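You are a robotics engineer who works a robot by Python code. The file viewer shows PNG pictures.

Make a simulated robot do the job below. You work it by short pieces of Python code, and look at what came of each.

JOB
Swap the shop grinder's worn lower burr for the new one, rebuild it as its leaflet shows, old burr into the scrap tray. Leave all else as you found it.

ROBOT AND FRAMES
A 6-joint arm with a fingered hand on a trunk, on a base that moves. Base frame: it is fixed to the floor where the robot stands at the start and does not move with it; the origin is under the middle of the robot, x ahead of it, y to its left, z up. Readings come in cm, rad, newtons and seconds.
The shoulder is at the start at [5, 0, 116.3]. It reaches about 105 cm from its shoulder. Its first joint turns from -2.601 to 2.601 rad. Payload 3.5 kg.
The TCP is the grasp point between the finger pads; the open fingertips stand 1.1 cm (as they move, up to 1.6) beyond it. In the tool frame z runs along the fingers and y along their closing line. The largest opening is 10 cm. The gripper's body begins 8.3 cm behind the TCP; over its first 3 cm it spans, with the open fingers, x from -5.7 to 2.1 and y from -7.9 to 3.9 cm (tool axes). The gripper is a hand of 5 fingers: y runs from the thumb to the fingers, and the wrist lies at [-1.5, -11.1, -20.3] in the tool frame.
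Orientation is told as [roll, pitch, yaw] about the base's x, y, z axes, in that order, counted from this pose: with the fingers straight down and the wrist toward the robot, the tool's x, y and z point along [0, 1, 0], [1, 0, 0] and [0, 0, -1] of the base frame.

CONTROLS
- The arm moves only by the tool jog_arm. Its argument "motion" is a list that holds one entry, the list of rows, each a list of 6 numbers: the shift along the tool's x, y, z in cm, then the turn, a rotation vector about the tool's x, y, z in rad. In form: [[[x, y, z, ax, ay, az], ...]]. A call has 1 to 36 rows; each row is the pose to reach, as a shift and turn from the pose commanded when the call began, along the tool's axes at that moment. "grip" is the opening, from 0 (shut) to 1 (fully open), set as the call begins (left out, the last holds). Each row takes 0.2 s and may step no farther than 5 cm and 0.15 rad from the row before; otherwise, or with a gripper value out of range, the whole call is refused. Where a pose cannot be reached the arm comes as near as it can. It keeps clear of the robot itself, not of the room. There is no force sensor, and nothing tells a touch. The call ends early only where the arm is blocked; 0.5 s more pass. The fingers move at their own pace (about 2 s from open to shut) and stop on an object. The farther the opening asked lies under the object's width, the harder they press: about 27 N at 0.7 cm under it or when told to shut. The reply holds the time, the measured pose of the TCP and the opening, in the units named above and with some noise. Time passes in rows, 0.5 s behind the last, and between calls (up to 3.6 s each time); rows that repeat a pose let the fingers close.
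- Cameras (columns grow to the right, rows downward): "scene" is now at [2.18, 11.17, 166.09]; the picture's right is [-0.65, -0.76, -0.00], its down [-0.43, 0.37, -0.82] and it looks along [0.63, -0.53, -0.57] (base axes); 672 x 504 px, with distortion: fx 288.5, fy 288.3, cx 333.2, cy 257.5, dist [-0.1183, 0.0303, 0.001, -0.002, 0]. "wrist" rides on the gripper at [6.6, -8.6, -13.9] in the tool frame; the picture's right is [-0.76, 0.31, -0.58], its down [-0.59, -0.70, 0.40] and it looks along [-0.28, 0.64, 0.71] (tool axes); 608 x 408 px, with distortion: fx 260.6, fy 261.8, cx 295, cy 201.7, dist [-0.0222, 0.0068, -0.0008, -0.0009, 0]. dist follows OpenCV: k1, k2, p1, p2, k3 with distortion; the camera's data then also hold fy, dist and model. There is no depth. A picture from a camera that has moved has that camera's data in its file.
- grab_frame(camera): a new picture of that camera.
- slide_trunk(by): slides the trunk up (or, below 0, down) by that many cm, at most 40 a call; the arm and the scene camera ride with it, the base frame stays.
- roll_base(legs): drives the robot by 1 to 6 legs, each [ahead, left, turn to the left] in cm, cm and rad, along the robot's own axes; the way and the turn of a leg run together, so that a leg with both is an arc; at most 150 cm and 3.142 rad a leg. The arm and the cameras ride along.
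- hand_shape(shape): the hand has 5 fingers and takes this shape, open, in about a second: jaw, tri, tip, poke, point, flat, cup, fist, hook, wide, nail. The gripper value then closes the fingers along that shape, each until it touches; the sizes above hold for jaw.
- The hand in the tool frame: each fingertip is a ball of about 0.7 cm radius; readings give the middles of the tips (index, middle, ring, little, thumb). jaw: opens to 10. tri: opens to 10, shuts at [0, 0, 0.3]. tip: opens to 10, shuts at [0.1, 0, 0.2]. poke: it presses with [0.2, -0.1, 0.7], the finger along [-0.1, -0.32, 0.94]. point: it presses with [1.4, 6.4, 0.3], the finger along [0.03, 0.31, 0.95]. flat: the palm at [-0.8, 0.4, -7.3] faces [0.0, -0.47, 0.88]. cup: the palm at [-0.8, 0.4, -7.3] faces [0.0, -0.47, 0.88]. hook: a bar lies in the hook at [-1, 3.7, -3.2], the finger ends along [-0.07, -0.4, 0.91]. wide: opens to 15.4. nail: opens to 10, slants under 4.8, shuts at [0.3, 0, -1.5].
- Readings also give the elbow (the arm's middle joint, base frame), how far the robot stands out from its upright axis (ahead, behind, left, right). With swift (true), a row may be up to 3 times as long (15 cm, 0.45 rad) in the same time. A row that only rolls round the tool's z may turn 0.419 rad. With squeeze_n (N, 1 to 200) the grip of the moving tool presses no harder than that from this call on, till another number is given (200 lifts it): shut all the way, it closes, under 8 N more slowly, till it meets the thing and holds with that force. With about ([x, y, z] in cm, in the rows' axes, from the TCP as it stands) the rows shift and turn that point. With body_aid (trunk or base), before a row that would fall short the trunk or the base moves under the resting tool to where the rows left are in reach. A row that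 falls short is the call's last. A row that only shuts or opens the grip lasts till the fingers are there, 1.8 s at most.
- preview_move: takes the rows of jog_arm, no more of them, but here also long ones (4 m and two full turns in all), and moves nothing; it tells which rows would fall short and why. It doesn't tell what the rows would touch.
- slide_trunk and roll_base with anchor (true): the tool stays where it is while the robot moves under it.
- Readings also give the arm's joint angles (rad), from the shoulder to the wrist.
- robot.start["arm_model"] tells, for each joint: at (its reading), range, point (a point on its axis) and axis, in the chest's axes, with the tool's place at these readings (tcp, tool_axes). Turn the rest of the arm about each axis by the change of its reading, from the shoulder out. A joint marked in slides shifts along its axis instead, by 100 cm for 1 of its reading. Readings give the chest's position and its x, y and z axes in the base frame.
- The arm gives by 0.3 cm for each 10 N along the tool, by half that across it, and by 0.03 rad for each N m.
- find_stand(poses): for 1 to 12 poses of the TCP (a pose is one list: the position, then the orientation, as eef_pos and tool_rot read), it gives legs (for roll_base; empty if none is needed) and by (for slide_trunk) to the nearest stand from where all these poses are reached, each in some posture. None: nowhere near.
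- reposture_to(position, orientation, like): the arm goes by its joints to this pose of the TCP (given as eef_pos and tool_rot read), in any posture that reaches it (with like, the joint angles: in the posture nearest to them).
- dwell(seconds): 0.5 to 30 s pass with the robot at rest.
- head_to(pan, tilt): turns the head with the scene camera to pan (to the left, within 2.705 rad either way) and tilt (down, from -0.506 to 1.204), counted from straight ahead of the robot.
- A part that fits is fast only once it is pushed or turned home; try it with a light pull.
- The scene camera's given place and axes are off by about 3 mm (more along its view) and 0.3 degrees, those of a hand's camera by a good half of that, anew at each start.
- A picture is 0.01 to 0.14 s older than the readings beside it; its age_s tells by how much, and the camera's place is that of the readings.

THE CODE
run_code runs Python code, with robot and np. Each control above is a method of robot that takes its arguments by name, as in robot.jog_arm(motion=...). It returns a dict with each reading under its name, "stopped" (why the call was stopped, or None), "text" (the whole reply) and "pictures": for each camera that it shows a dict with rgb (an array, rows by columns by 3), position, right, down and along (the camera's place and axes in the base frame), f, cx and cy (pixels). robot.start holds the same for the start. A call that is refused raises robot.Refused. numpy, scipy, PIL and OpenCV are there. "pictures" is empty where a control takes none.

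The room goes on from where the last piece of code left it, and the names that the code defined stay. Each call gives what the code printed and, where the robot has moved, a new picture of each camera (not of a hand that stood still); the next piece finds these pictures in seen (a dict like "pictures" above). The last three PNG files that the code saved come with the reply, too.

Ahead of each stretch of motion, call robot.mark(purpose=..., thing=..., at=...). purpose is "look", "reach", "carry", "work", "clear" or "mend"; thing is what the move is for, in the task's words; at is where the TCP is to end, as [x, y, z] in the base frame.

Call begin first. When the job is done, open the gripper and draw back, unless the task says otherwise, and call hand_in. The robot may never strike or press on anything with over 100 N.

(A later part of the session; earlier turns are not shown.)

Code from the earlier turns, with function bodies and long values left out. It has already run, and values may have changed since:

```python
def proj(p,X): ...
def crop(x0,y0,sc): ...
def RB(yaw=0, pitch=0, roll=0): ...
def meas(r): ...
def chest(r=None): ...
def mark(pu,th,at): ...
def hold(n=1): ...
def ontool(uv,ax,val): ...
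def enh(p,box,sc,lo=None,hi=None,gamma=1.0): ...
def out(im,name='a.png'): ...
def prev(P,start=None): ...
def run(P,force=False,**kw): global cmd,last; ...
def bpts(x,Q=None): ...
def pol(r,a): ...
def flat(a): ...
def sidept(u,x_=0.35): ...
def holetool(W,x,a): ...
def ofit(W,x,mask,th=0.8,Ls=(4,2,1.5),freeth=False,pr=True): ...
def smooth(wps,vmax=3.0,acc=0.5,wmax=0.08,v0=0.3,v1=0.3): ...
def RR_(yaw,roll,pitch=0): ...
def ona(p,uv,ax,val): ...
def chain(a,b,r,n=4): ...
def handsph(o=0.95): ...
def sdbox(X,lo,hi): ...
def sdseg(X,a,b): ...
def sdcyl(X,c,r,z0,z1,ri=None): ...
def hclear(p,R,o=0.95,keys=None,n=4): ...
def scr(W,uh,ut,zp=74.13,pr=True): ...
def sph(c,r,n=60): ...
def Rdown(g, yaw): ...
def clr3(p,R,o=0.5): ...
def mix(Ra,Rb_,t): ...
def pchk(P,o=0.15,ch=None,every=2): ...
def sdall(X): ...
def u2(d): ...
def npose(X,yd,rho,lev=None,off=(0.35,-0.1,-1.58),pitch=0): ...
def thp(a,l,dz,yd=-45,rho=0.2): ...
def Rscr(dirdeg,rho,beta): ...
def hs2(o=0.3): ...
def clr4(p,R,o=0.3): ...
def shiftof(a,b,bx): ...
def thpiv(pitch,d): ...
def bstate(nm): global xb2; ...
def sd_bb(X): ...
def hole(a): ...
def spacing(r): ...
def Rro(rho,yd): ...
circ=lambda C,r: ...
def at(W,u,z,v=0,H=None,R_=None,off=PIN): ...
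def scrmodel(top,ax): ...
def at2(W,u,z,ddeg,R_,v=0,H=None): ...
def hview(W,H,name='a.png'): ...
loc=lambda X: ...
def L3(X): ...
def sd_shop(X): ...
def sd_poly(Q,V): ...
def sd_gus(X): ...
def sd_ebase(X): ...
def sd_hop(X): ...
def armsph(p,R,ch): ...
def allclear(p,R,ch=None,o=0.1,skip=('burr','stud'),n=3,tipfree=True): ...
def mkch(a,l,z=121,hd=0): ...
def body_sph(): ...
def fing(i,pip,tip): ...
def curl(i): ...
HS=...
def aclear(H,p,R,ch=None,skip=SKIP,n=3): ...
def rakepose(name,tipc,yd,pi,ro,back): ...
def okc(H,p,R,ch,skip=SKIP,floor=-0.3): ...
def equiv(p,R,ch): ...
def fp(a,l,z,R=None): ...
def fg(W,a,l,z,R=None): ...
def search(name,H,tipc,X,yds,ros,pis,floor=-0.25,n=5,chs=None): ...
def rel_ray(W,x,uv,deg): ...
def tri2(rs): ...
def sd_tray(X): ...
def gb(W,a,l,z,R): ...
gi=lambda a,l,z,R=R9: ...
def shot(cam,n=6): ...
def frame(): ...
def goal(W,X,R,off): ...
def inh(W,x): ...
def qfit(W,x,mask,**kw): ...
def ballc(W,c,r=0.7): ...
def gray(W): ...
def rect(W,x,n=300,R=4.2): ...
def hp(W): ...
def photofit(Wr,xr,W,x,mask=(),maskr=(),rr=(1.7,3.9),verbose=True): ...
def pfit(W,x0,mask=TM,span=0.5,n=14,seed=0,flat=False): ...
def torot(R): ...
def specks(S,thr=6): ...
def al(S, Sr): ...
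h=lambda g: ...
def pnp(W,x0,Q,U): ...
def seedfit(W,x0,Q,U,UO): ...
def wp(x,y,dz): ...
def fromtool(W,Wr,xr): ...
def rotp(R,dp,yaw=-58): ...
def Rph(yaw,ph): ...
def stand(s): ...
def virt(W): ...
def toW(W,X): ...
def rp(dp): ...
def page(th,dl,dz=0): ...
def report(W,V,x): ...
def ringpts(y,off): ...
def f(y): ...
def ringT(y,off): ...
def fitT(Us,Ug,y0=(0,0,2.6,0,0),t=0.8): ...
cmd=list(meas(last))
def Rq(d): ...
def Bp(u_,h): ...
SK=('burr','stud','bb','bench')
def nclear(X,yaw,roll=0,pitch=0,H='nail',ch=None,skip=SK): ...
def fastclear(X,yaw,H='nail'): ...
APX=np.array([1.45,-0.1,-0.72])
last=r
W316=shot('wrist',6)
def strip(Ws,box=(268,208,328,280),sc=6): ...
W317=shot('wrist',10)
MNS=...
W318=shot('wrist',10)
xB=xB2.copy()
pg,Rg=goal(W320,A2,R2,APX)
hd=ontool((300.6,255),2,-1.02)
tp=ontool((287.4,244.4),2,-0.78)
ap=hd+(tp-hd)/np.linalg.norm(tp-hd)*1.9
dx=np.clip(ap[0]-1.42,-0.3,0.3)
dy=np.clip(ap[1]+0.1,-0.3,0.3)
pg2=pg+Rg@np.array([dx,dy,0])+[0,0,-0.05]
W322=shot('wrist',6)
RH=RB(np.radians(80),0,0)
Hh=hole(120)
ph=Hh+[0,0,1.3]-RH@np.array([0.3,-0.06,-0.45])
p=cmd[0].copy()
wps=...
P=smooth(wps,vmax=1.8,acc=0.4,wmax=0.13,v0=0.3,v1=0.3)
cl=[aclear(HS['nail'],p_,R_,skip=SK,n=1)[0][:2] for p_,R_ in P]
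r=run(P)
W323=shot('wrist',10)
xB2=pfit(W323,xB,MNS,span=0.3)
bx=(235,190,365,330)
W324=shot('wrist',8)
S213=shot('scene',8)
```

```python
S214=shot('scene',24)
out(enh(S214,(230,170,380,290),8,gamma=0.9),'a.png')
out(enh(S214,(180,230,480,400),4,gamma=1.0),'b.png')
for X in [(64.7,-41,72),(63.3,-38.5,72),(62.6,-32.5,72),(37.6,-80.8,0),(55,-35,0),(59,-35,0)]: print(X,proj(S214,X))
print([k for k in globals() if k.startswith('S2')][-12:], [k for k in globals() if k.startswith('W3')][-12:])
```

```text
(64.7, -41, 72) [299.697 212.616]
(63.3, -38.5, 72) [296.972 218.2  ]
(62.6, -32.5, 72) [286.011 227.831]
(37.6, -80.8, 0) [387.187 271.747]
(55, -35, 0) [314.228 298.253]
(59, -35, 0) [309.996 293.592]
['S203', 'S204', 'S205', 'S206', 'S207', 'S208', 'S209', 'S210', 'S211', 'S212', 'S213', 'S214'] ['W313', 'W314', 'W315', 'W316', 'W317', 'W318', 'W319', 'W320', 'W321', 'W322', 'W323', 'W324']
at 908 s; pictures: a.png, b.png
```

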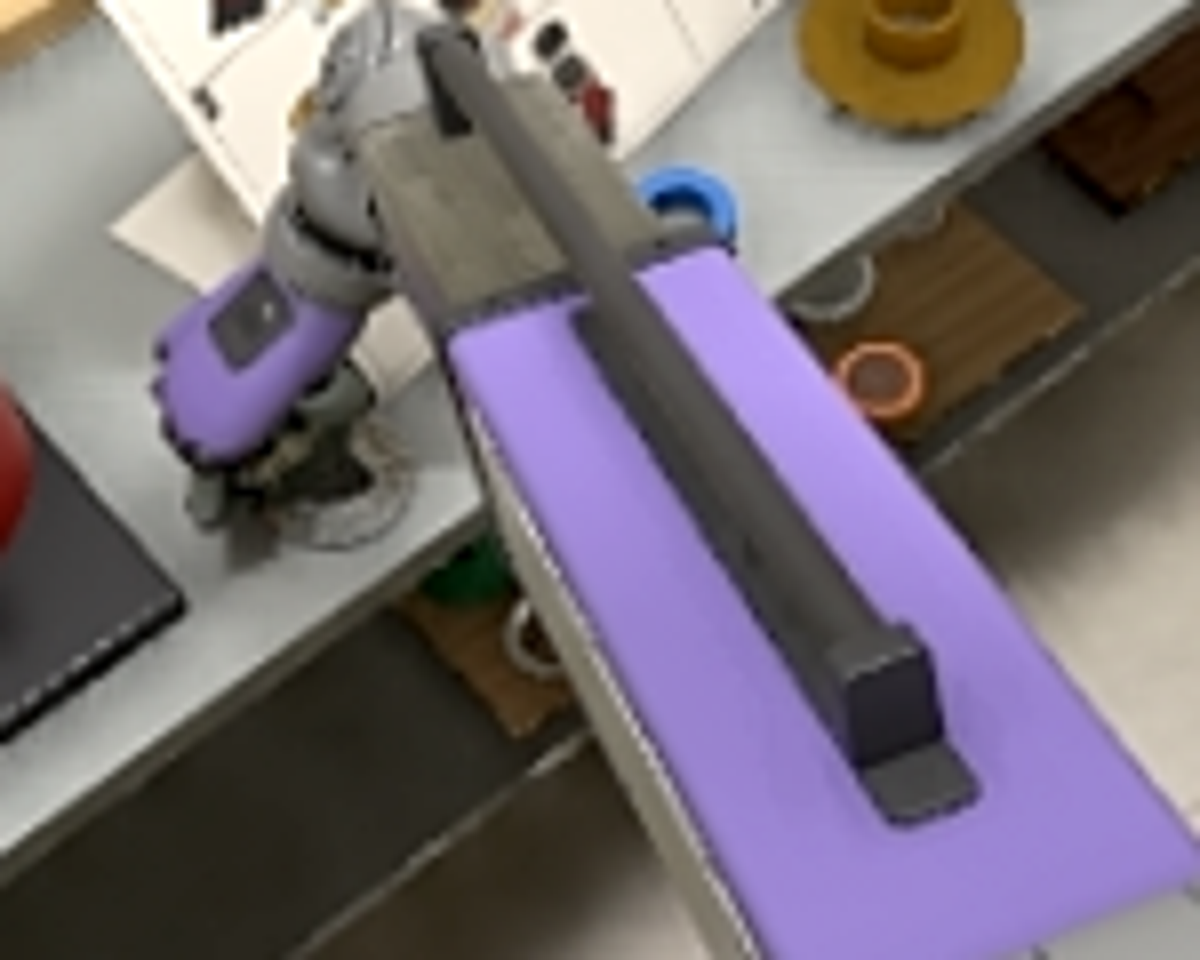

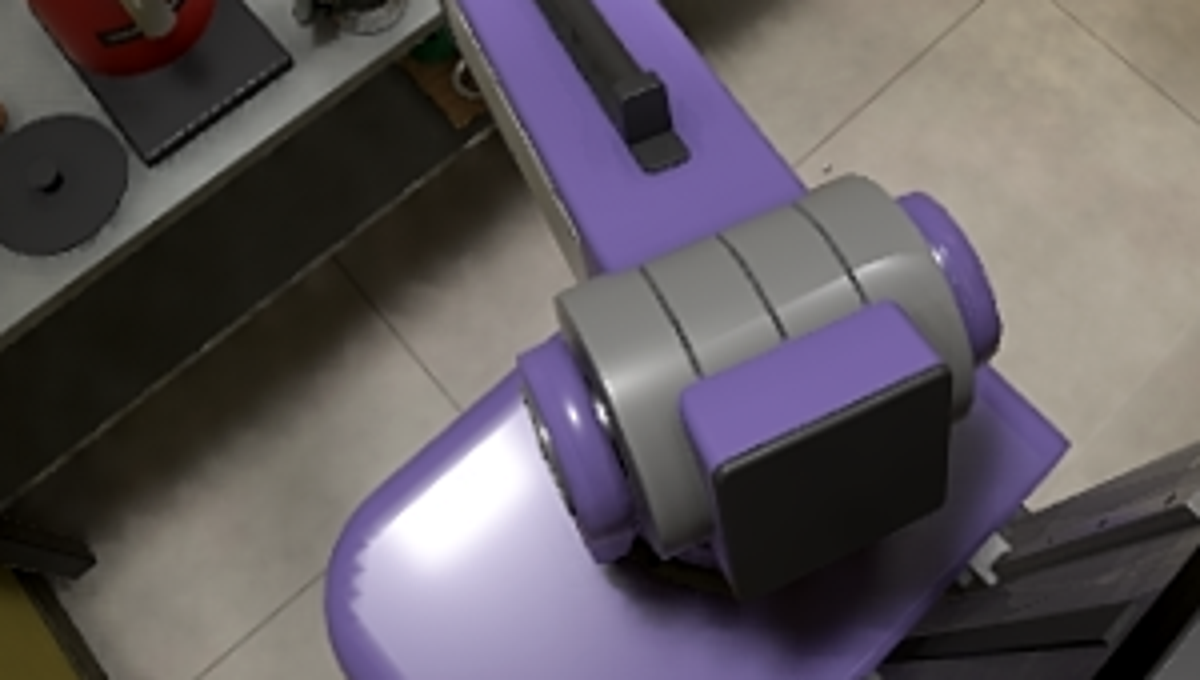

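```python
X=np.array([61.5,-40,79.0]); R=Rph(45,0)
P=smooth([((64.3,-26.5,76.5),Rph(75,0)),(X,R)],vmax=3,wmax=0.1)
print([ (np.round(p,1)) for p,_ in P][::3])
for p,Rr in P[::2]: print(aclear(HS['nail'],p,Rr,chest(),skip=SK))
```

```text
[array([ 64.9, -24.9,  74. ]), array([ 64.1, -27.2,  76.9]), array([ 62.7, -33.1,  78.5]), array([ 61.7, -38.5,  79. ])]
[(3.0, 'plate', [1.0, 5.0, -4.0]), (3.5, 'shop', [-3.0, -2.0, -5.0]), (4.3, 'ebase', [-0.0, -4.0, -2.0])]
[(3.6, 'shop', [-3.0, -2.0, -5.0]), (5.3, 'plate', [1.0, 5.0, -4.0]), (6.0, 'ebase', [-0.0, -4.0, -2.0])]
[(3.0, 'shop', [-4.0, 2.0, -5.0]), (7.0, 'ebase', [0.0, -2.0, -2.0]), (8.1, 'plate', [1.0, 5.0, -4.0])]
[(4.2, 'shop', [-4.0, 2.0, -5.0]), (6.8, 'gus', [-4.0, 2.0, -5.0]), (7.7, 'ebase', [0.0, 2.0, -2.0])]
[(6.0, 'shop', [-3.0, 3.0, -4.0]), (6.2, 'gus', [-4.0, 2.0, -5.0]), (8.7, 'ebase', [0.0, 2.0, -2.0])]
[(6.6, 'shop', [1.0, 5.0, -4.0]), (6.9, 'gus', [-3.0, 3.0, -4.0]), (9.2, 'ebase', [0.0, 2.0, -2.0])]
at 908 s; pictures: none, as the robot has not moved
```

```python
mark('mend','dropped screw',X)
r=run(P)
W325=shot('wrist',8); S215=shot('scene',12)
out(enh(W325,(0,0,608,408),2,gamma=0.8),'a.png')
out(enh(S215,(230,170,380,290),8,gamma=0.9),'b.png')
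```

```text
t 910.8 pos [ 61.536 -40.072  79.06 ] err [ 0.036 -0.072  0.06 ] rerr [ 3. -1. -2.] gap 0.0 q [0.627, 1.201, 0.0, 0.103, 0.702, -1.171, -1.662]
at 911 s; pictures: scene, wrist, a.png, b.png
```

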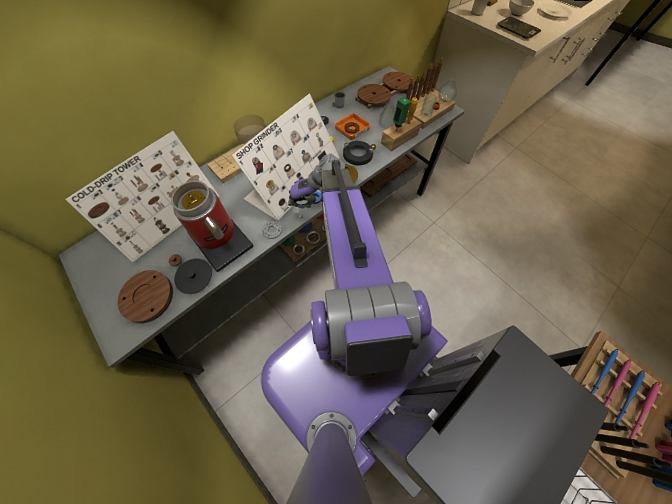

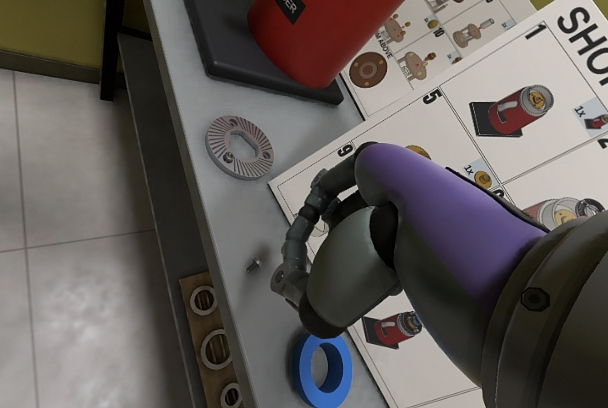

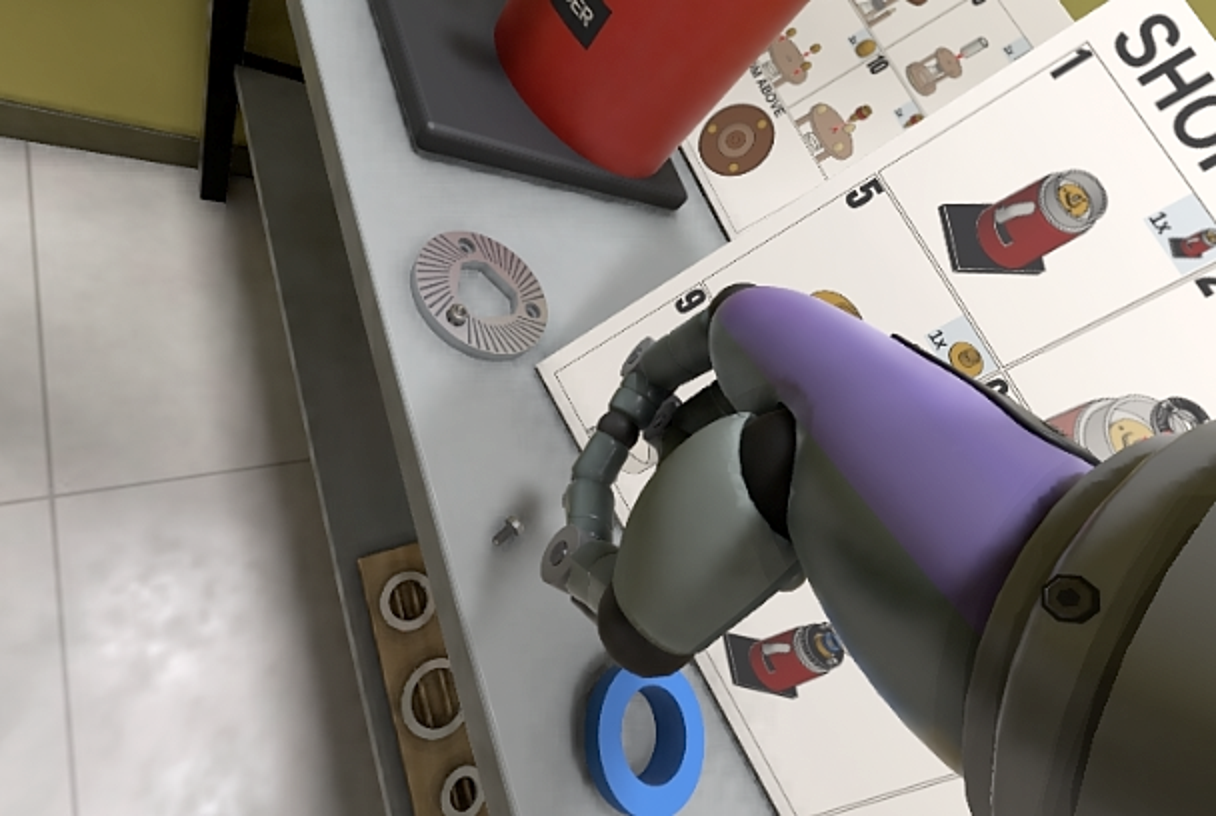

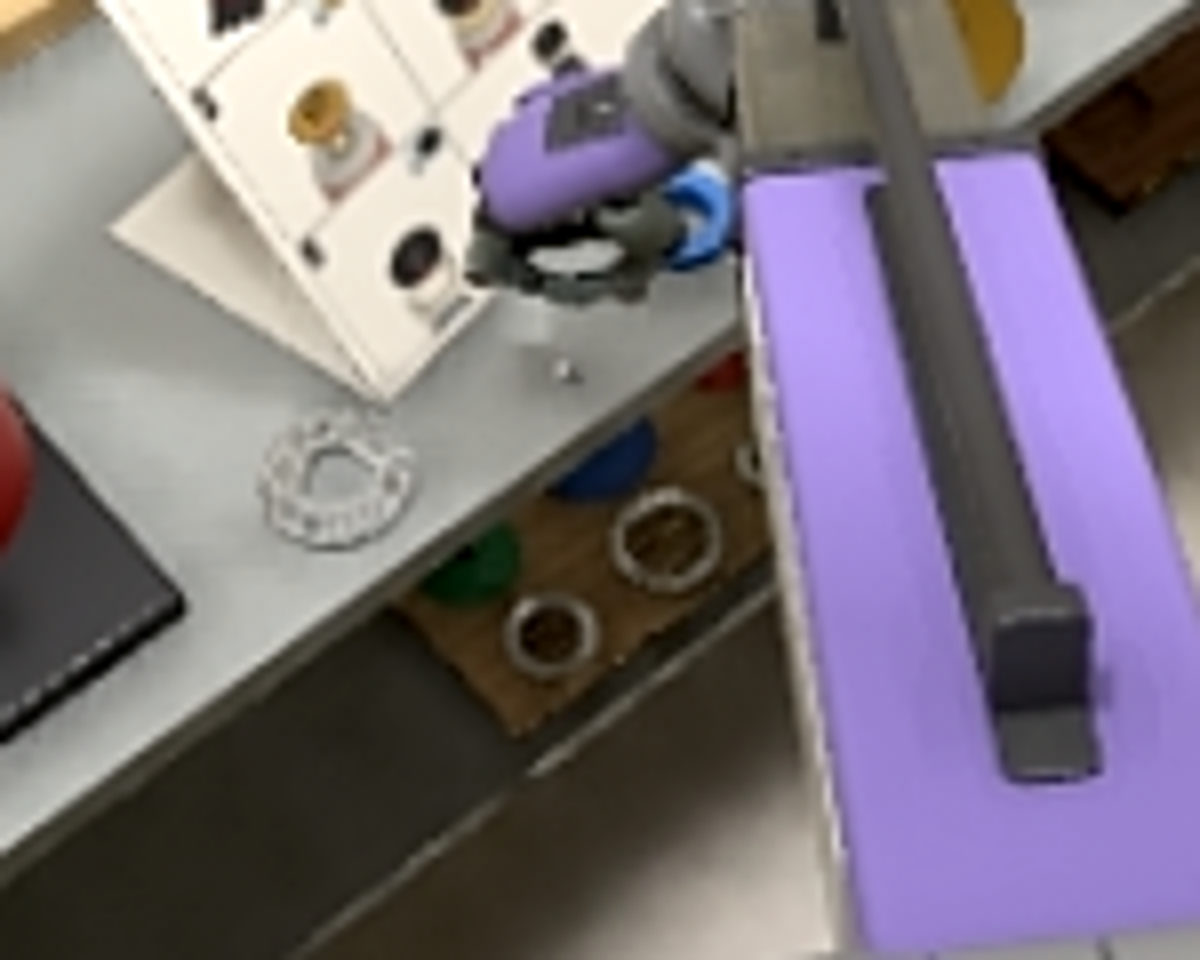

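```python
out(enh(W325,(234,245,274,285),24,gamma=0.8),'a.png')
```

```text
at 911 s; pictures: a.png
```

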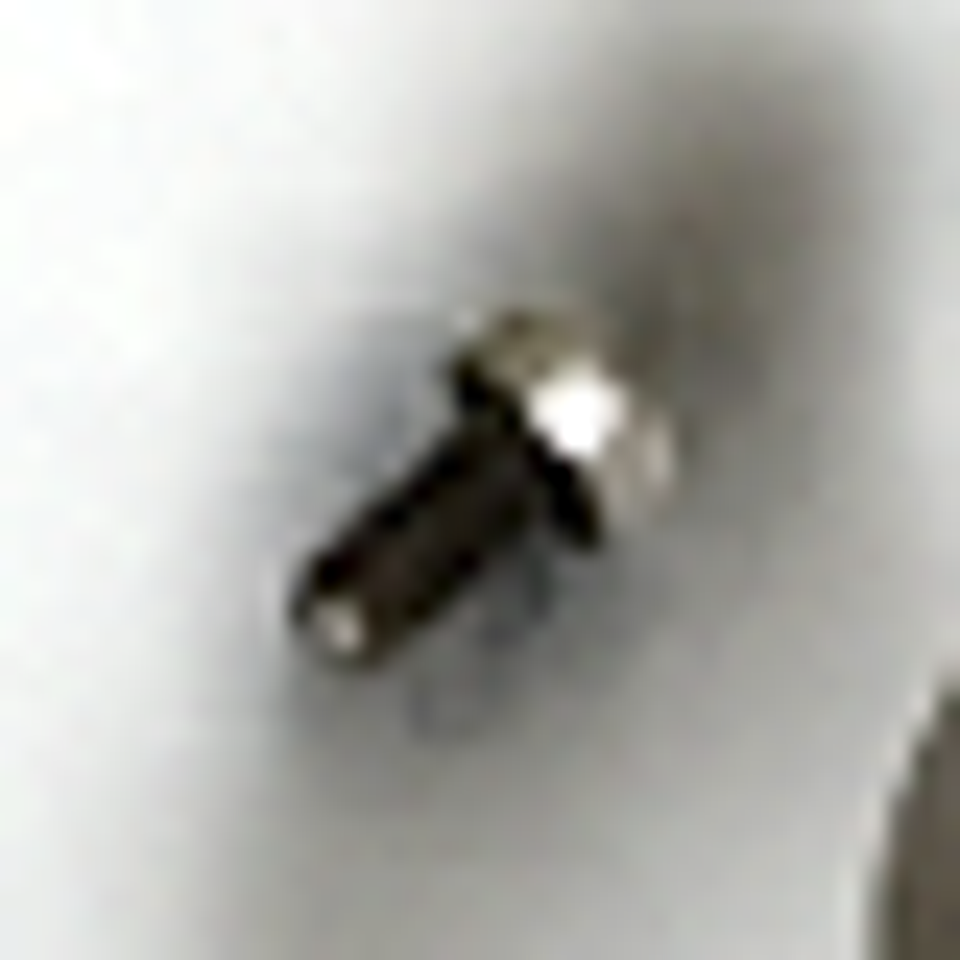

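```python
c=crop(234,245,24)
Hd,Tp=scr(W325,c(570,420),c(335,625),72.0)
for yaw in (90,100,110,120):
    print(yaw,nclear(Hd+[0,0,-0.4],yaw))
print(APX)
xB3=pfit(W325,xB2,mask=MNS); print([hole(a).round(2) for a in (0,120,240)])
```

```text
head [ 62.833 -39.561  72.42 ] tip [ 61.802 -40.022  72.2  ] len 1.15 dir -156.0 | tool [-0.696  1.3    6.692] [-0.295  0.244  6.913]
90 ([(1.6, 'shop', [-4.0, 2.0, -5.0]), (2.4, 'gus', [-4.0, 2.0, -5.0])], [])
100 ([(1.8, 'shop', [-4.0, 2.0, -5.0]), (2.8, 'gus', [-4.0, -0.0, -5.0])], [])
110 ([(2.2, 'shop', [-4.0, 2.0, -5.0]), (2.9, 'gus', [-3.0, -2.0, -5.0])], [])
120 ([(2.7, 'shop', [-4.0, 2.0, -5.0]), (2.8, 'gus', [-3.0, -2.0, -5.0])], [])
[ 1.45 -0.1  -0.72]
pfit [ 65.348 -27.076  72.039] [ -0.2   0.3 -23.3] n 1347 rms 0.67 inh (array([ 6.38, 11.89,  7.08]), array([ 0.001,  0.005, -1.   ]))
[array([ 67.64, -28.62,  72.72]), array([ 64.68, -24.75,  72.72]), array([ 62.81, -29.24,  72.72])]
at 911 s; pictures: none, as the robot has not moved
```

```python
Rk=Rph(106,0)
ap=Hd+1.9*np.r_[u2(204)[:2],0]; ap[2]=72.0
pk,Rk2=goal(W325,ap,Rk,APX); print(pk)
hv=np.array([pk[0],pk[1],73.3])
P=smooth([((hv[0]-0.3,hv[1],76.0),Rph(92,0)),(hv,Rk)],vmax=2.5,wmax=0.13)
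for p,Rr in P[::2]: print(p.round(1),aclear(HS['nailopen'],p,Rr,chest(),skip=SK,n=2))
print(prev(P))
```

```text
[ 62.531 -39.847  71.166]
[ 61.5 -40.   78.9] [(4.6, 'shop', [0.0, 6.0, 0.0]), (5.8, 'gus', [0.0, 6.0, 0.0])]
[ 61.7 -40.   78.5] [(4.6, 'shop', [0.0, 6.0, 0.0]), (5.8, 'ebase', [0.0, 6.0, 0.0])]
[ 61.9 -39.9  77.7] [(4.7, 'shop', [0.0, 6.0, 0.0]), (5.5, 'ebase', [0.0, 6.0, 0.0])]
[ 62.1 -39.9  76.8] [(5.0, 'shop', [-4.0, 2.0, -5.0]), (5.1, 'gus', [-4.0, 2.0, -5.0])]
[ 62.2 -39.8  75.9] [(4.6, 'shop', [-4.0, 2.0, -5.0]), (5.1, 'gus', [-4.0, 2.0, -5.0])]
[ 62.5 -39.8  74.1] [(3.8, 'shop', [-4.0, 2.0, -5.0]), (4.6, 'gus', [-4.0, 1.0, -5.0])]
[ 62.5 -39.8  73.3] [(3.5, 'shop', [-4.0, 2.0, -5.0]), (4.2, 'gus', [-4.0, -0.0, -5.0])]
(True, 'every row is in reach\nfingertips at the last pose, as now bent (base frame): [[48.0, -55.7, 75.1], [49.4, -57.6, 78.0], [50.9, -57.9, 78.6], [51.8, -57.7, 79.3], [48.3, -56.6, 74.9]]')
at 911 s; pictures: scene, wrist
```

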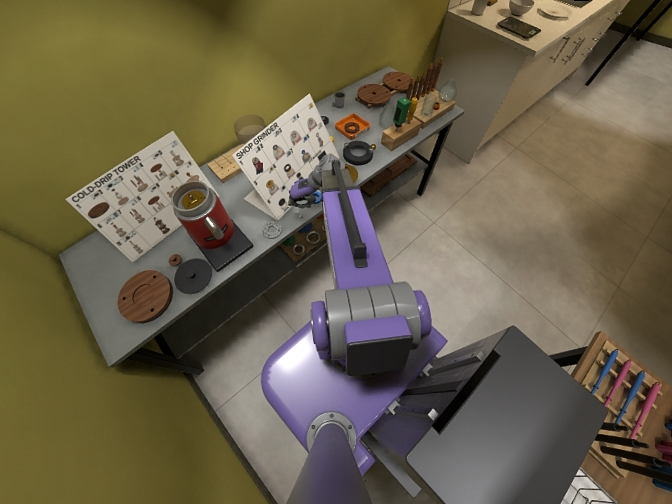

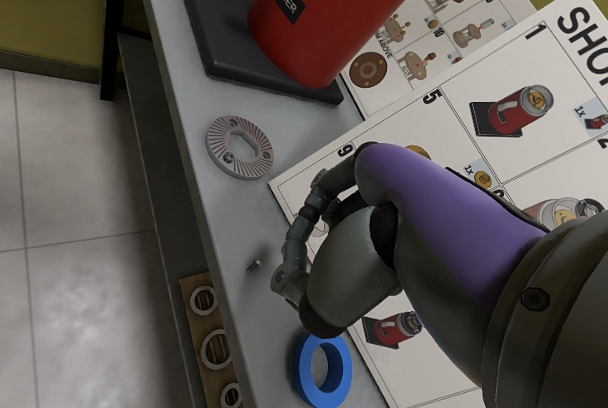

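```python
mark('reach','screw',pk)
r=run(P,grip=0.25)
W326=shot('wrist',8)
out(enh(W326,(250,200,330,300),10,gamma=0.8),'a.png')
print(proj(W326,Hd),proj(W326,Tp))
```

```text
t 913.9 pos [ 62.536 -39.995  73.28 ] err [ 0.004 -0.148 -0.02 ] rerr [-1.  1. -3.] gap 2.45 q [0.532, 1.183, 0.0, 0.227, 0.438, -1.663, -2.426]
[287.775 252.455] [272.891 246.528]
at 914 s; pictures: scene, wrist, a.png
```

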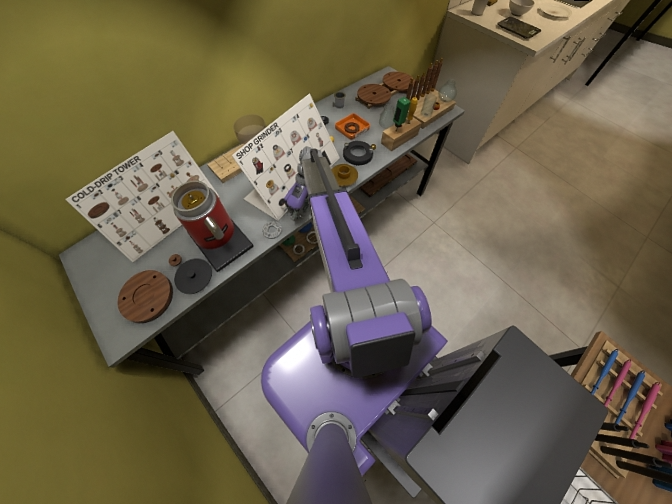

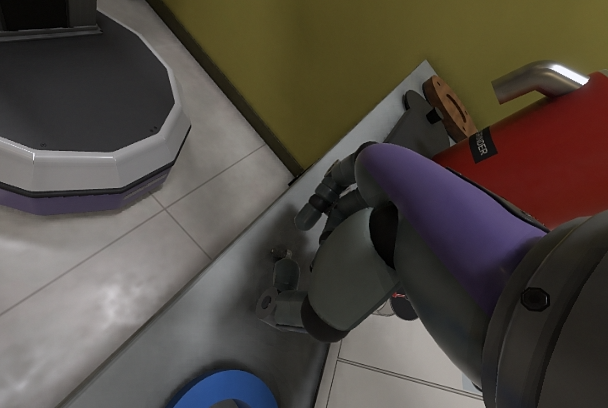

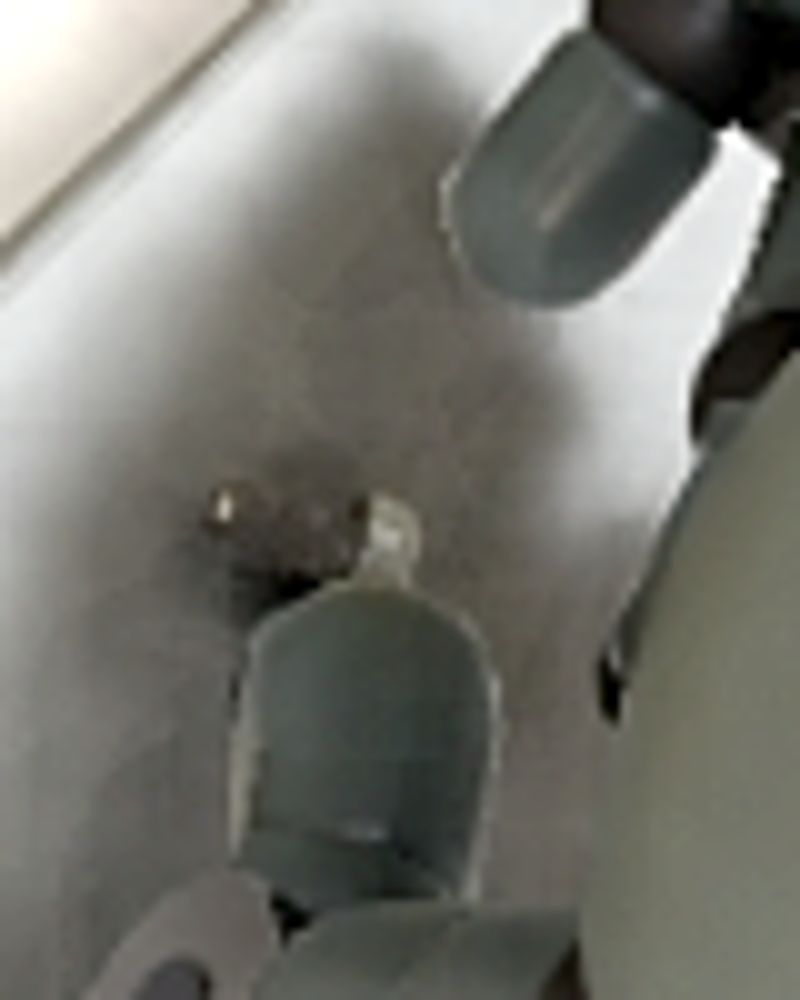

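```python
c=crop(250,200,10)
Hd,Tp=scr(W326,c(382,556),c(228,514),72.0)
d=(Tp-Hd); d[2]=0; d/=np.linalg.norm(d)
ap=Hd+1.9*d; ap[2]=72.0
pk,Rk2=goal(W326,ap,Rk,APX); print(pk, cmd[0])
print(Rk.T@(Hd-ap)+APX)
```

```text
head [ 62.948 -39.714  72.42 ] tip [ 61.973 -40.292  72.2  ] len 1.16 dir -149.0 | tool [-0.48   0.139  0.902] [ 0.615 -0.15   1.127]
[ 62.686 -40.059  71.256] [ 62.531 -39.847  73.3  ]
[-0.388  0.381 -1.14 ]
at 914 s; pictures: none, as the robot has not moved
```

```python
Rk=Rph(111,0)
pk,Rk2=goal(W326,ap,Rk,APX); print(pk, Rk.T@(Hd-ap)+APX)
r=run(smooth([((pk[0],pk[1],72.3),Rk2),((pk[0],pk[1],71.15),Rk2)],vmax=0.7,wmax=0.06))
W327=shot('wrist',4)
out(enh(W327,(250,200,330,300),10,gamma=0.8),'a.png')
```

```text
[ 62.637 -39.942  71.256] [-0.423  0.219 -1.14 ]
t 915.0 pos [ 62.689 -40.054  71.35 ] err [ 0.051 -0.112  0.2  ] rerr [2. 2. 1.] gap 2.49 q [0.522, 1.161, 0.0, 0.243, 0.407, -1.677, -2.506]
at 915 s; pictures: scene, wrist, a.png
```

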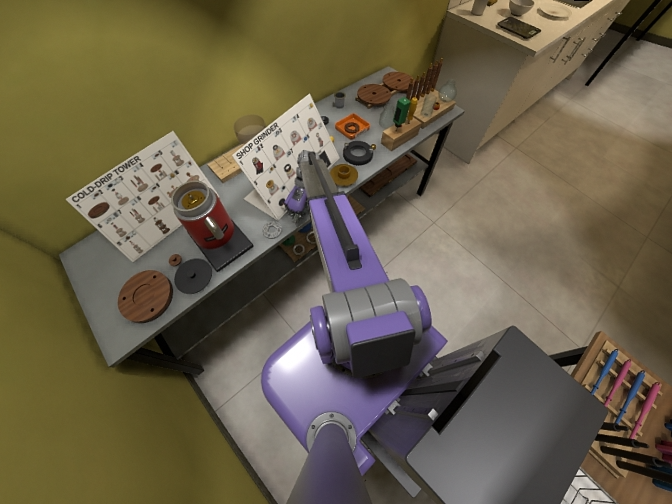

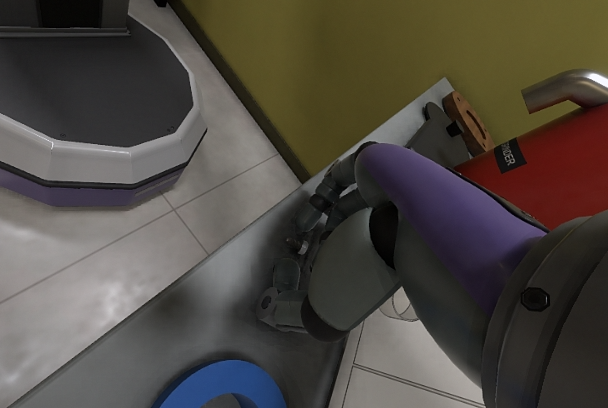

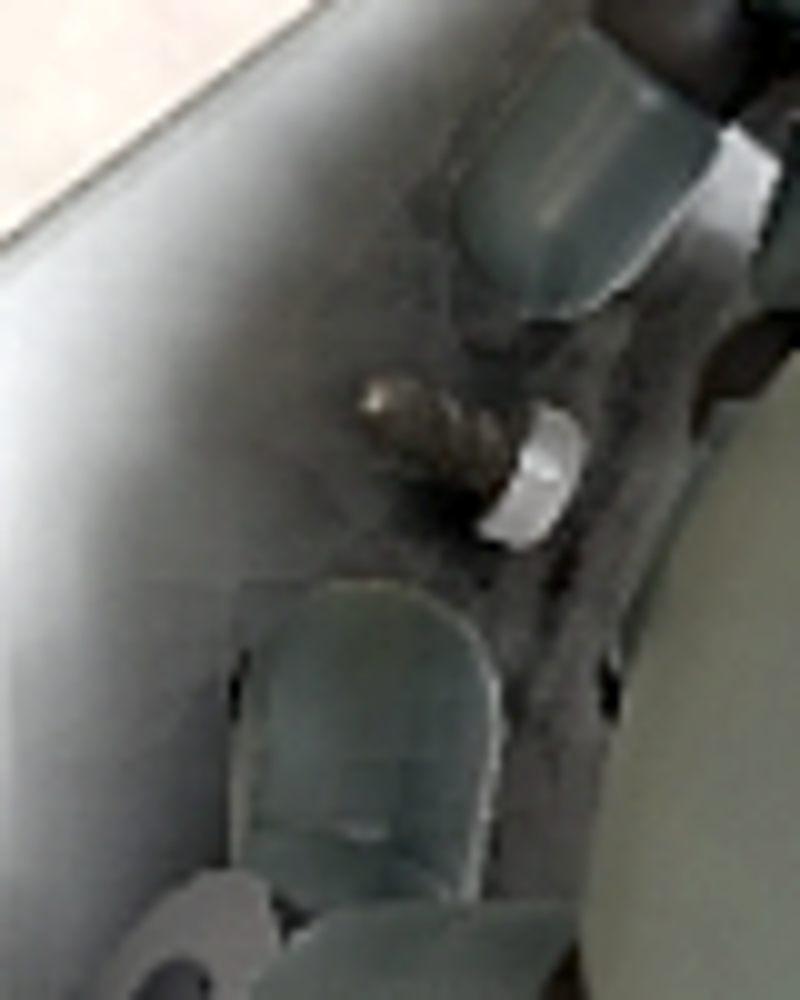

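```python
c=crop(250,200,10)
print(ontool(c(525,478),2,-1.14),ontool(c(380,400),2,-0.92))
r=run(hold(9),grip=0,squeeze_n=5); print(spacing(r),r['fingertips'])
W328=shot('wrist',4)
out(enh(W328,(250,200,330,300),10,gamma=0.8),'a.png')
```

```text
[-0.247 -0.038 -1.14 ] [ 0.793 -0.054 -0.92 ]
t 917.8 pos [ 62.6   -40.143  71.21 ] err [-0.037 -0.201  0.06 ] rerr [1. 2. 1.] gap 0.01 q [0.522, 1.159, 0.0, 0.243, 0.405, -1.674, -2.508]
1.481181960462657 [[0.44, 0.57, -1.76], [-0.83, -1.68, -4.44], [-2.31, -1.82, -5.14], [-3.24, -1.77, -5.9], [0.19, -0.88, -1.59]]
at 918 s; pictures: scene, wrist, a.png
```

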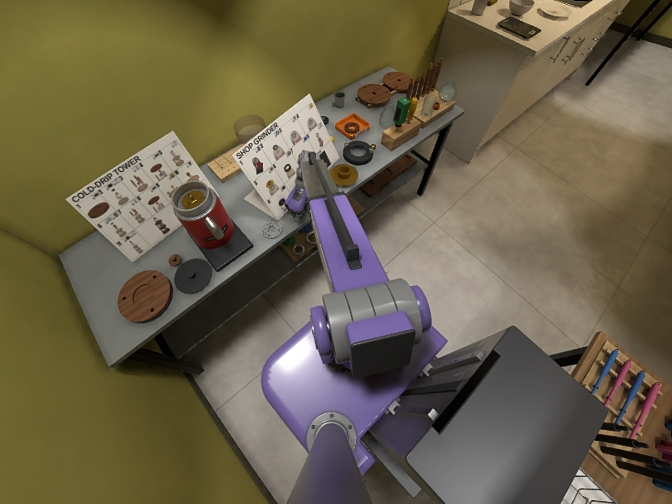

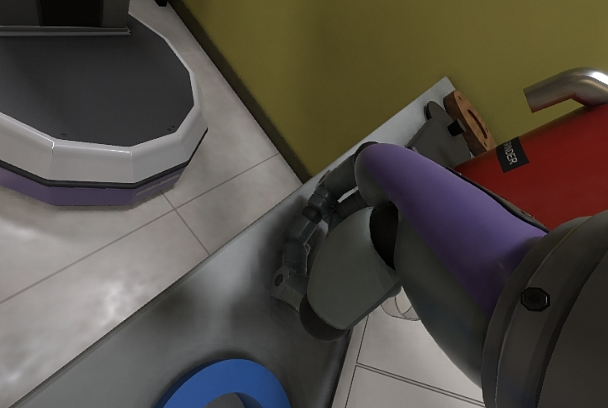

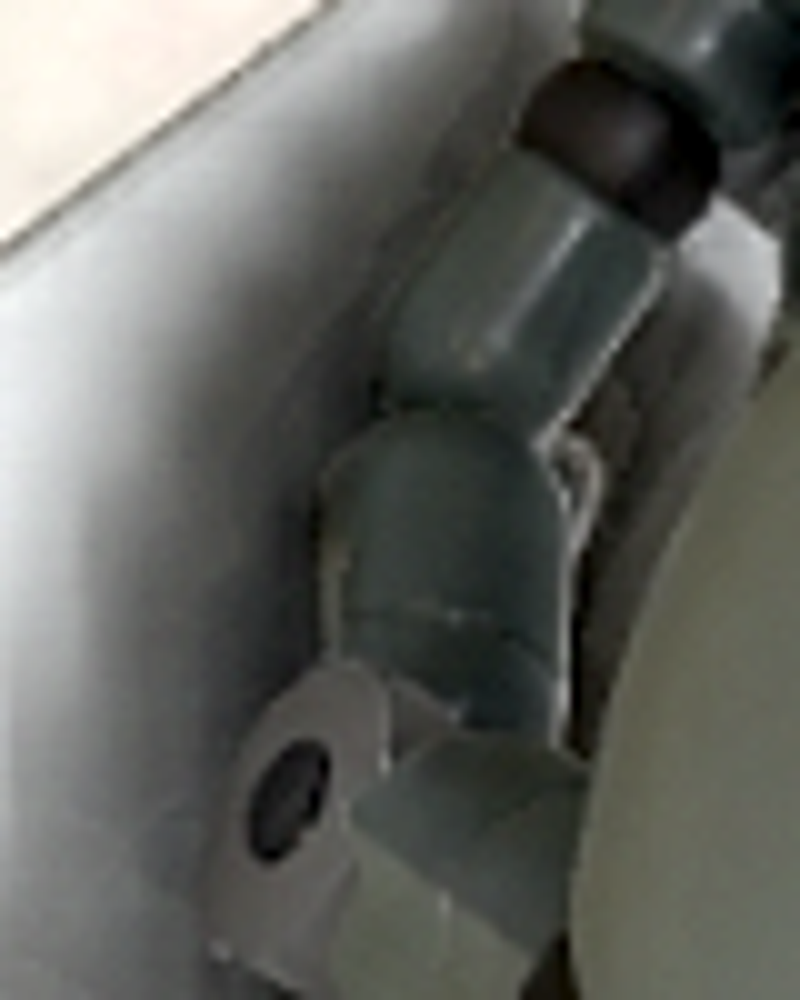

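```python
Hh=bpts(xB3,np.array([pol(2.81,120)]))[0]
mark('carry','screw',Hh+[0,0,0.4])
p0=cmd[0].copy(); R0=cmd[1].copy()
r=run([(p0+[0,0,z],R0) for z in (0.3,0.9,1.6,2.2,2.5)]); print(spacing(r),r['fingertips'])
W329=shot('wrist',3)
out(enh(W329,(250,200,330,300),10,gamma=0.8),'a.png')
```

```text
t 919.2 pos [ 62.743 -39.954  73.74 ] err [ 0.105 -0.013  0.09 ] rerr [   1.   -7. 1940.] gap 0.01 q [0.52, 1.192, 0.0, 0.232, 0.407, -1.703, -2.492]
1.4160508465447135 [[0.44, 0.57, -1.76], [-0.87, -1.52, -4.65], [-2.3, -1.87, -5.29], [-3.21, -1.73, -6.12], [0.3, -0.83, -1.6]]
at 919 s; pictures: scene, wrist, a.png
```

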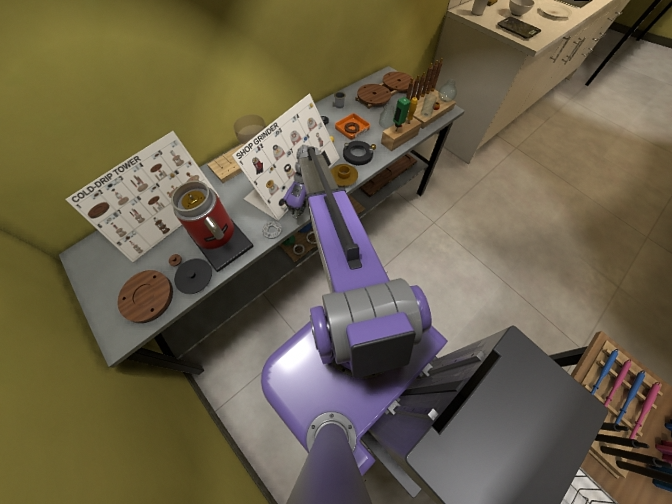

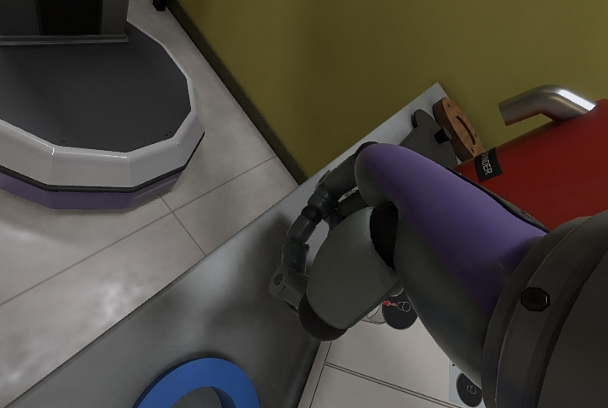

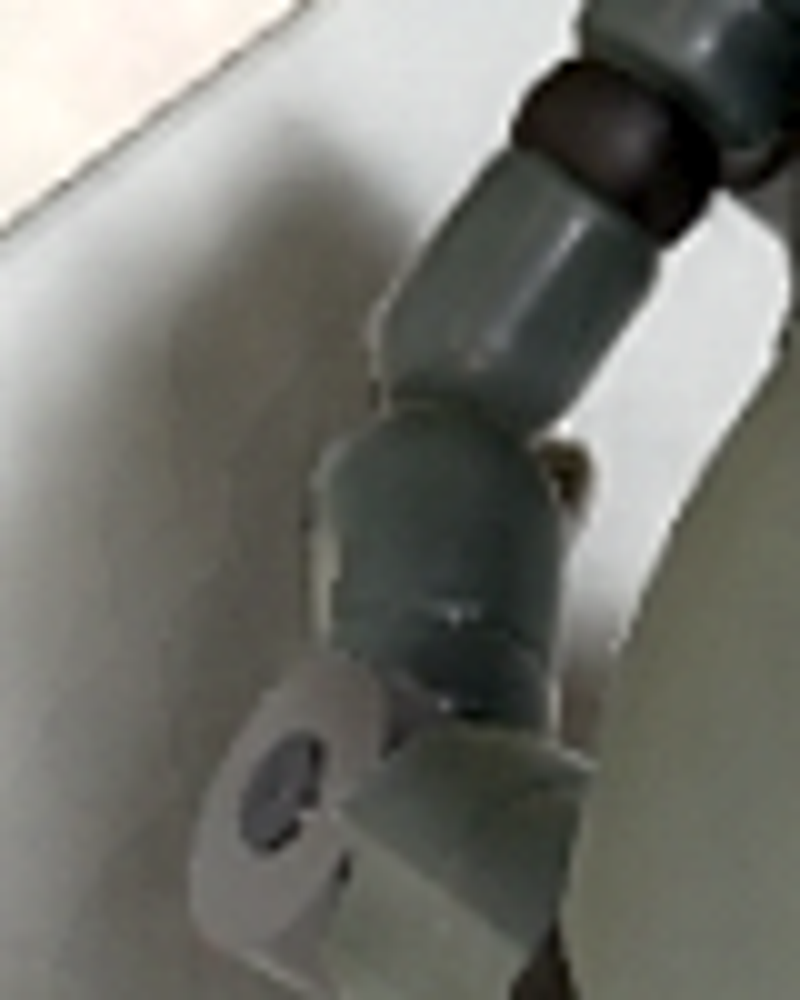

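```python
R0=np.array([[0.,1,0],[1,0,0],[0,0,-1]])
print(meas(last), cmd, Rph(111,0))
for k in range(313,324):
    if f'W{k}' in globals(): print(k, globals()[f'W{k}']['cmd'][0])
strip([W317,W318,W322,W329],box=(275,220,325,275),sc=7)
```

```text
(array([ 62.743, -39.954,  73.74 ]), array([[-0.933, -0.361,  0.002],
       [-0.361,  0.933,  0.005],
       [-0.004,  0.004, -1.   ]])) [array([ 62.637, -39.942,  73.65 ]), array([[-0.933, -0.36 ,  0.002],
       [-0.36 ,  0.933,  0.004],
       [-0.004,  0.003, -1.   ]])] [[-0.934 -0.358  0.   ]
 [-0.358  0.934  0.   ]
 [ 0.     0.    -1.   ]]
313 [ 68.301 -24.321  77.851]
314 [ 78.311 -20.652  73.126]
315 [ 78.621 -20.399  71.1  ]
316 [ 78.621 -20.399  71.   ]
317 [ 63.068 -29.648  73.539]
318 [ 63.033 -29.454  72.181]
319 [ 63.033 -29.454  72.181]
320 [ 64.976 -41.332  73.28 ]
321 [ 65.292 -41.26   71.25 ]
322 [ 65.281 -41.279  71.2  ]
323 [ 64.988 -24.744  73.567]
at 919 s; pictures: a.png
```

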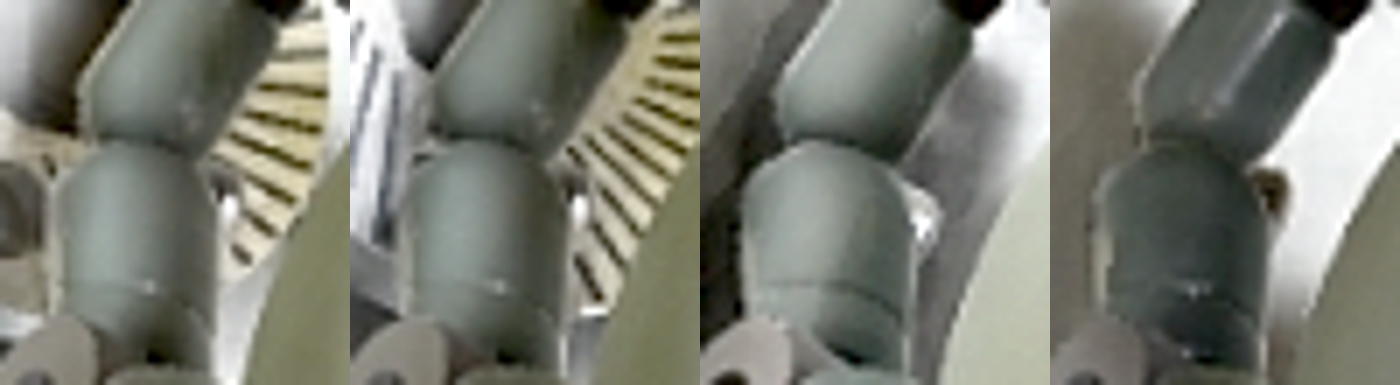

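```python
Rk=Rph(102,0)
pg=hole(120)-Rk@np.array([0.25,-0.08,0.9])
P=smooth([((62.8,-34,74.0),Rph(108,0)),((63.6,-28.5,74.0),Rph(104,0)),(pg,Rk)],vmax=1.6,acc=0.3,wmax=0.04)
print(len(P),[aclear(HS['nail'],p,Rr,chest(),skip=SK,n=1) for p,Rr in P[::3]])
r=run(P); print(spacing(r),r['fingertips'])
W330=shot('wrist',4)
out(enh(W330,(220,190,350,340),7,gamma=0.8),'a.png')
x330=pfit(W330,xB,mask=MNS); print(holetool(W330,x330,120))
```

```text
14 [[(3.8, 'shop', [-4.0, 2.0, -5.0])], [(3.2, 'shop', [-4.0, 2.0, -5.0])], [(2.7, 'shop', [-4.0, -0.0, -5.0])], [(2.6, 'shop', [-0.0, -4.0, -2.0])], [(1.5, 'shop', [-4.0, -6.0, -11.0])]]
t 922.2 pos [ 64.955 -24.645  73.84 ] err [ 0.045 -0.025  0.223] rerr [1. 0. 1.] gap 0.01 q [0.304, 1.164, 0.0, 0.185, 0.56, -1.517, -2.199]
1.4160508465447135 [[0.44, 0.57, -1.76], [-0.87, -1.52, -4.65], [-2.3, -1.87, -5.29], [-3.23, -1.67, -6.02], [0.3, -0.83, -1.6]]
pfit [ 65.105 -27.535  72.749] [ -0.1   0.9 -22.4] n 713 rms 0.27 inh (array([ 0.46, -2.93,  1.14]), array([-0.015, -0.003, -1.   ]))
(array([ 0.237, -0.125,  1.138]), array([ 64.734, -24.749,  72.75 ]))
at 922 s; pictures: scene, wrist, a.png
```

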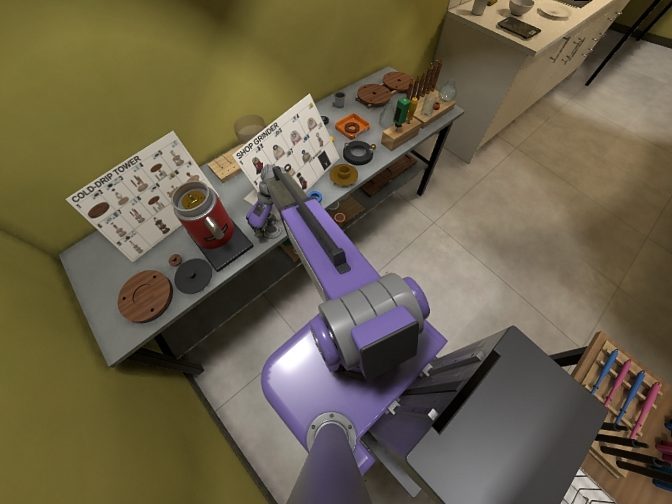

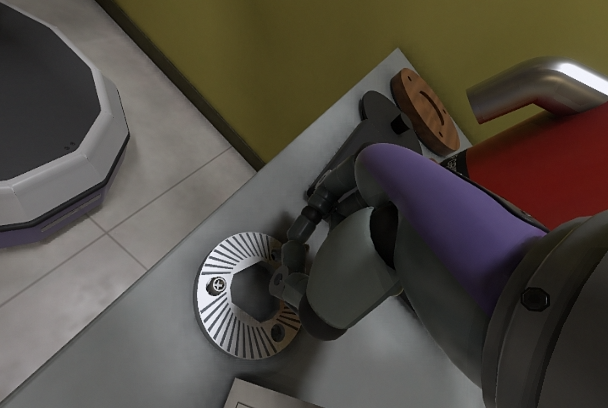

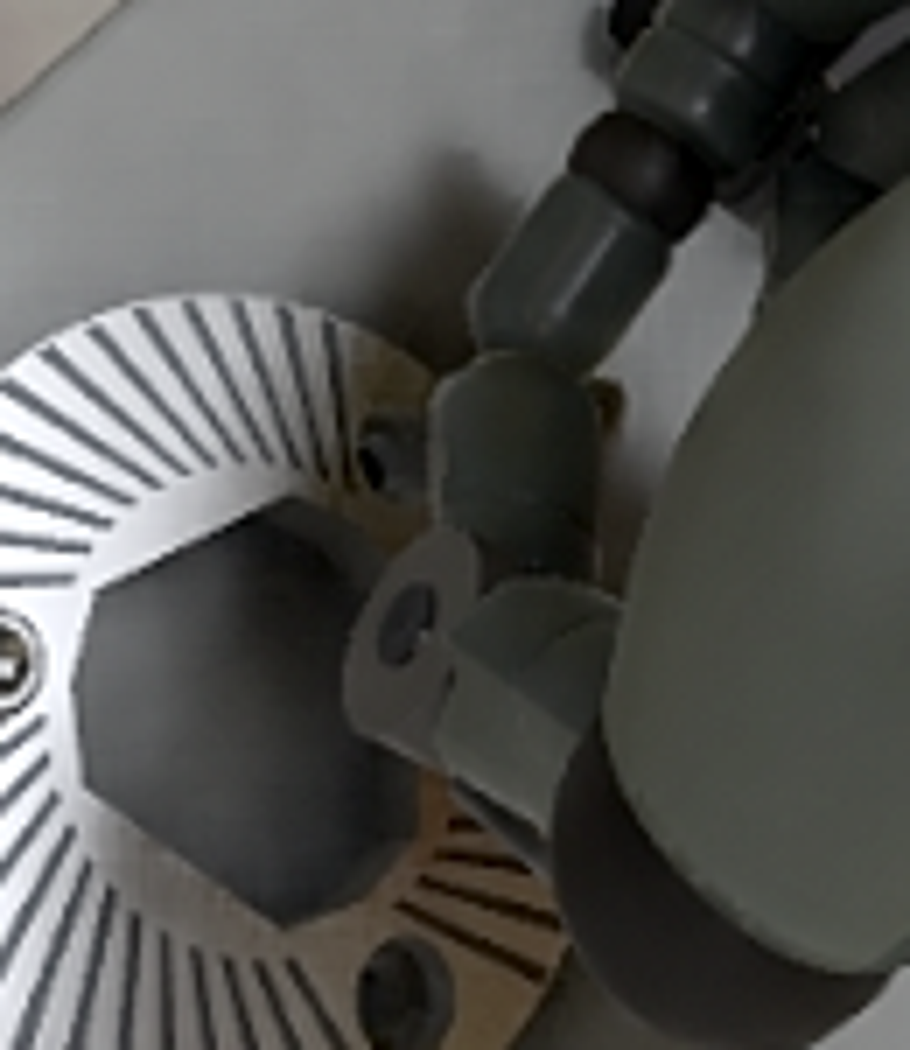

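```python
Ht,Hh=holetool(W330,x330,120)
for yw in (102,97,94):
    pg,Rg=goal(W330,Hh,Rph(yw,0),[0.32,-0.13,-0.37]); print(yw,pg,aclear(HS['nail'],pg,Rg,chest(),skip=SK,n=2))
```

```text
102 [ 64.991 -24.6    72.109] [(0.6, 'shop', [-4.0, -6.0, -11.0]), (1.5, 'plate', [1.0, 5.0, -4.0])]
97 [ 65.007 -24.626  72.109] [(1.0, 'shop', [-4.0, -6.0, -11.0]), (1.4, 'plate', [1.0, 5.0, -4.0])]
94 [ 65.015 -24.642  72.109] [(1.3, 'plate', [1.0, 5.0, -4.0]), (1.3, 'shop', [-4.0, -6.0, -11.0])]
at 922 s; pictures: none, as the robot has not moved
```

```python
pg,Rg=goal(W330,Hh,Rph(95,0),[0.32,-0.13,-0.37])
r=run(smooth([(pg+[0,0,0.6],Rg),(pg+[0,0,0.05],Rg)],vmax=0.5,wmax=0.04)); print(spacing(r))
W331=shot('wrist',4)
x331=pfit(W331,x330,mask=MNS); print(holetool(W331,x331,120))
out(enh(W331,(220,190,350,340),7,gamma=0.8),'a.png')
```

```text
t 923.7 pos [ 65.091 -24.574  72.18 ] err [0.078 0.062 0.021] rerr [0. 3. 2.] gap 0.01 q [0.316, 1.138, 0.0, 0.183, 0.597, -1.443, -2.126]
1.4160508465447135
pfit [ 65.066 -27.516  72.789] [  0.1   0.9 -22.2] n 685 rms 0.32 inh (array([ 0.31, -2.96, -0.34]), array([-0.013, -0.004, -1.   ]))
(array([ 0.437, -0.158, -0.354]), array([ 64.687, -24.732,  72.8  ]))
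at 924 s; pictures: scene, wrist, a.png
```

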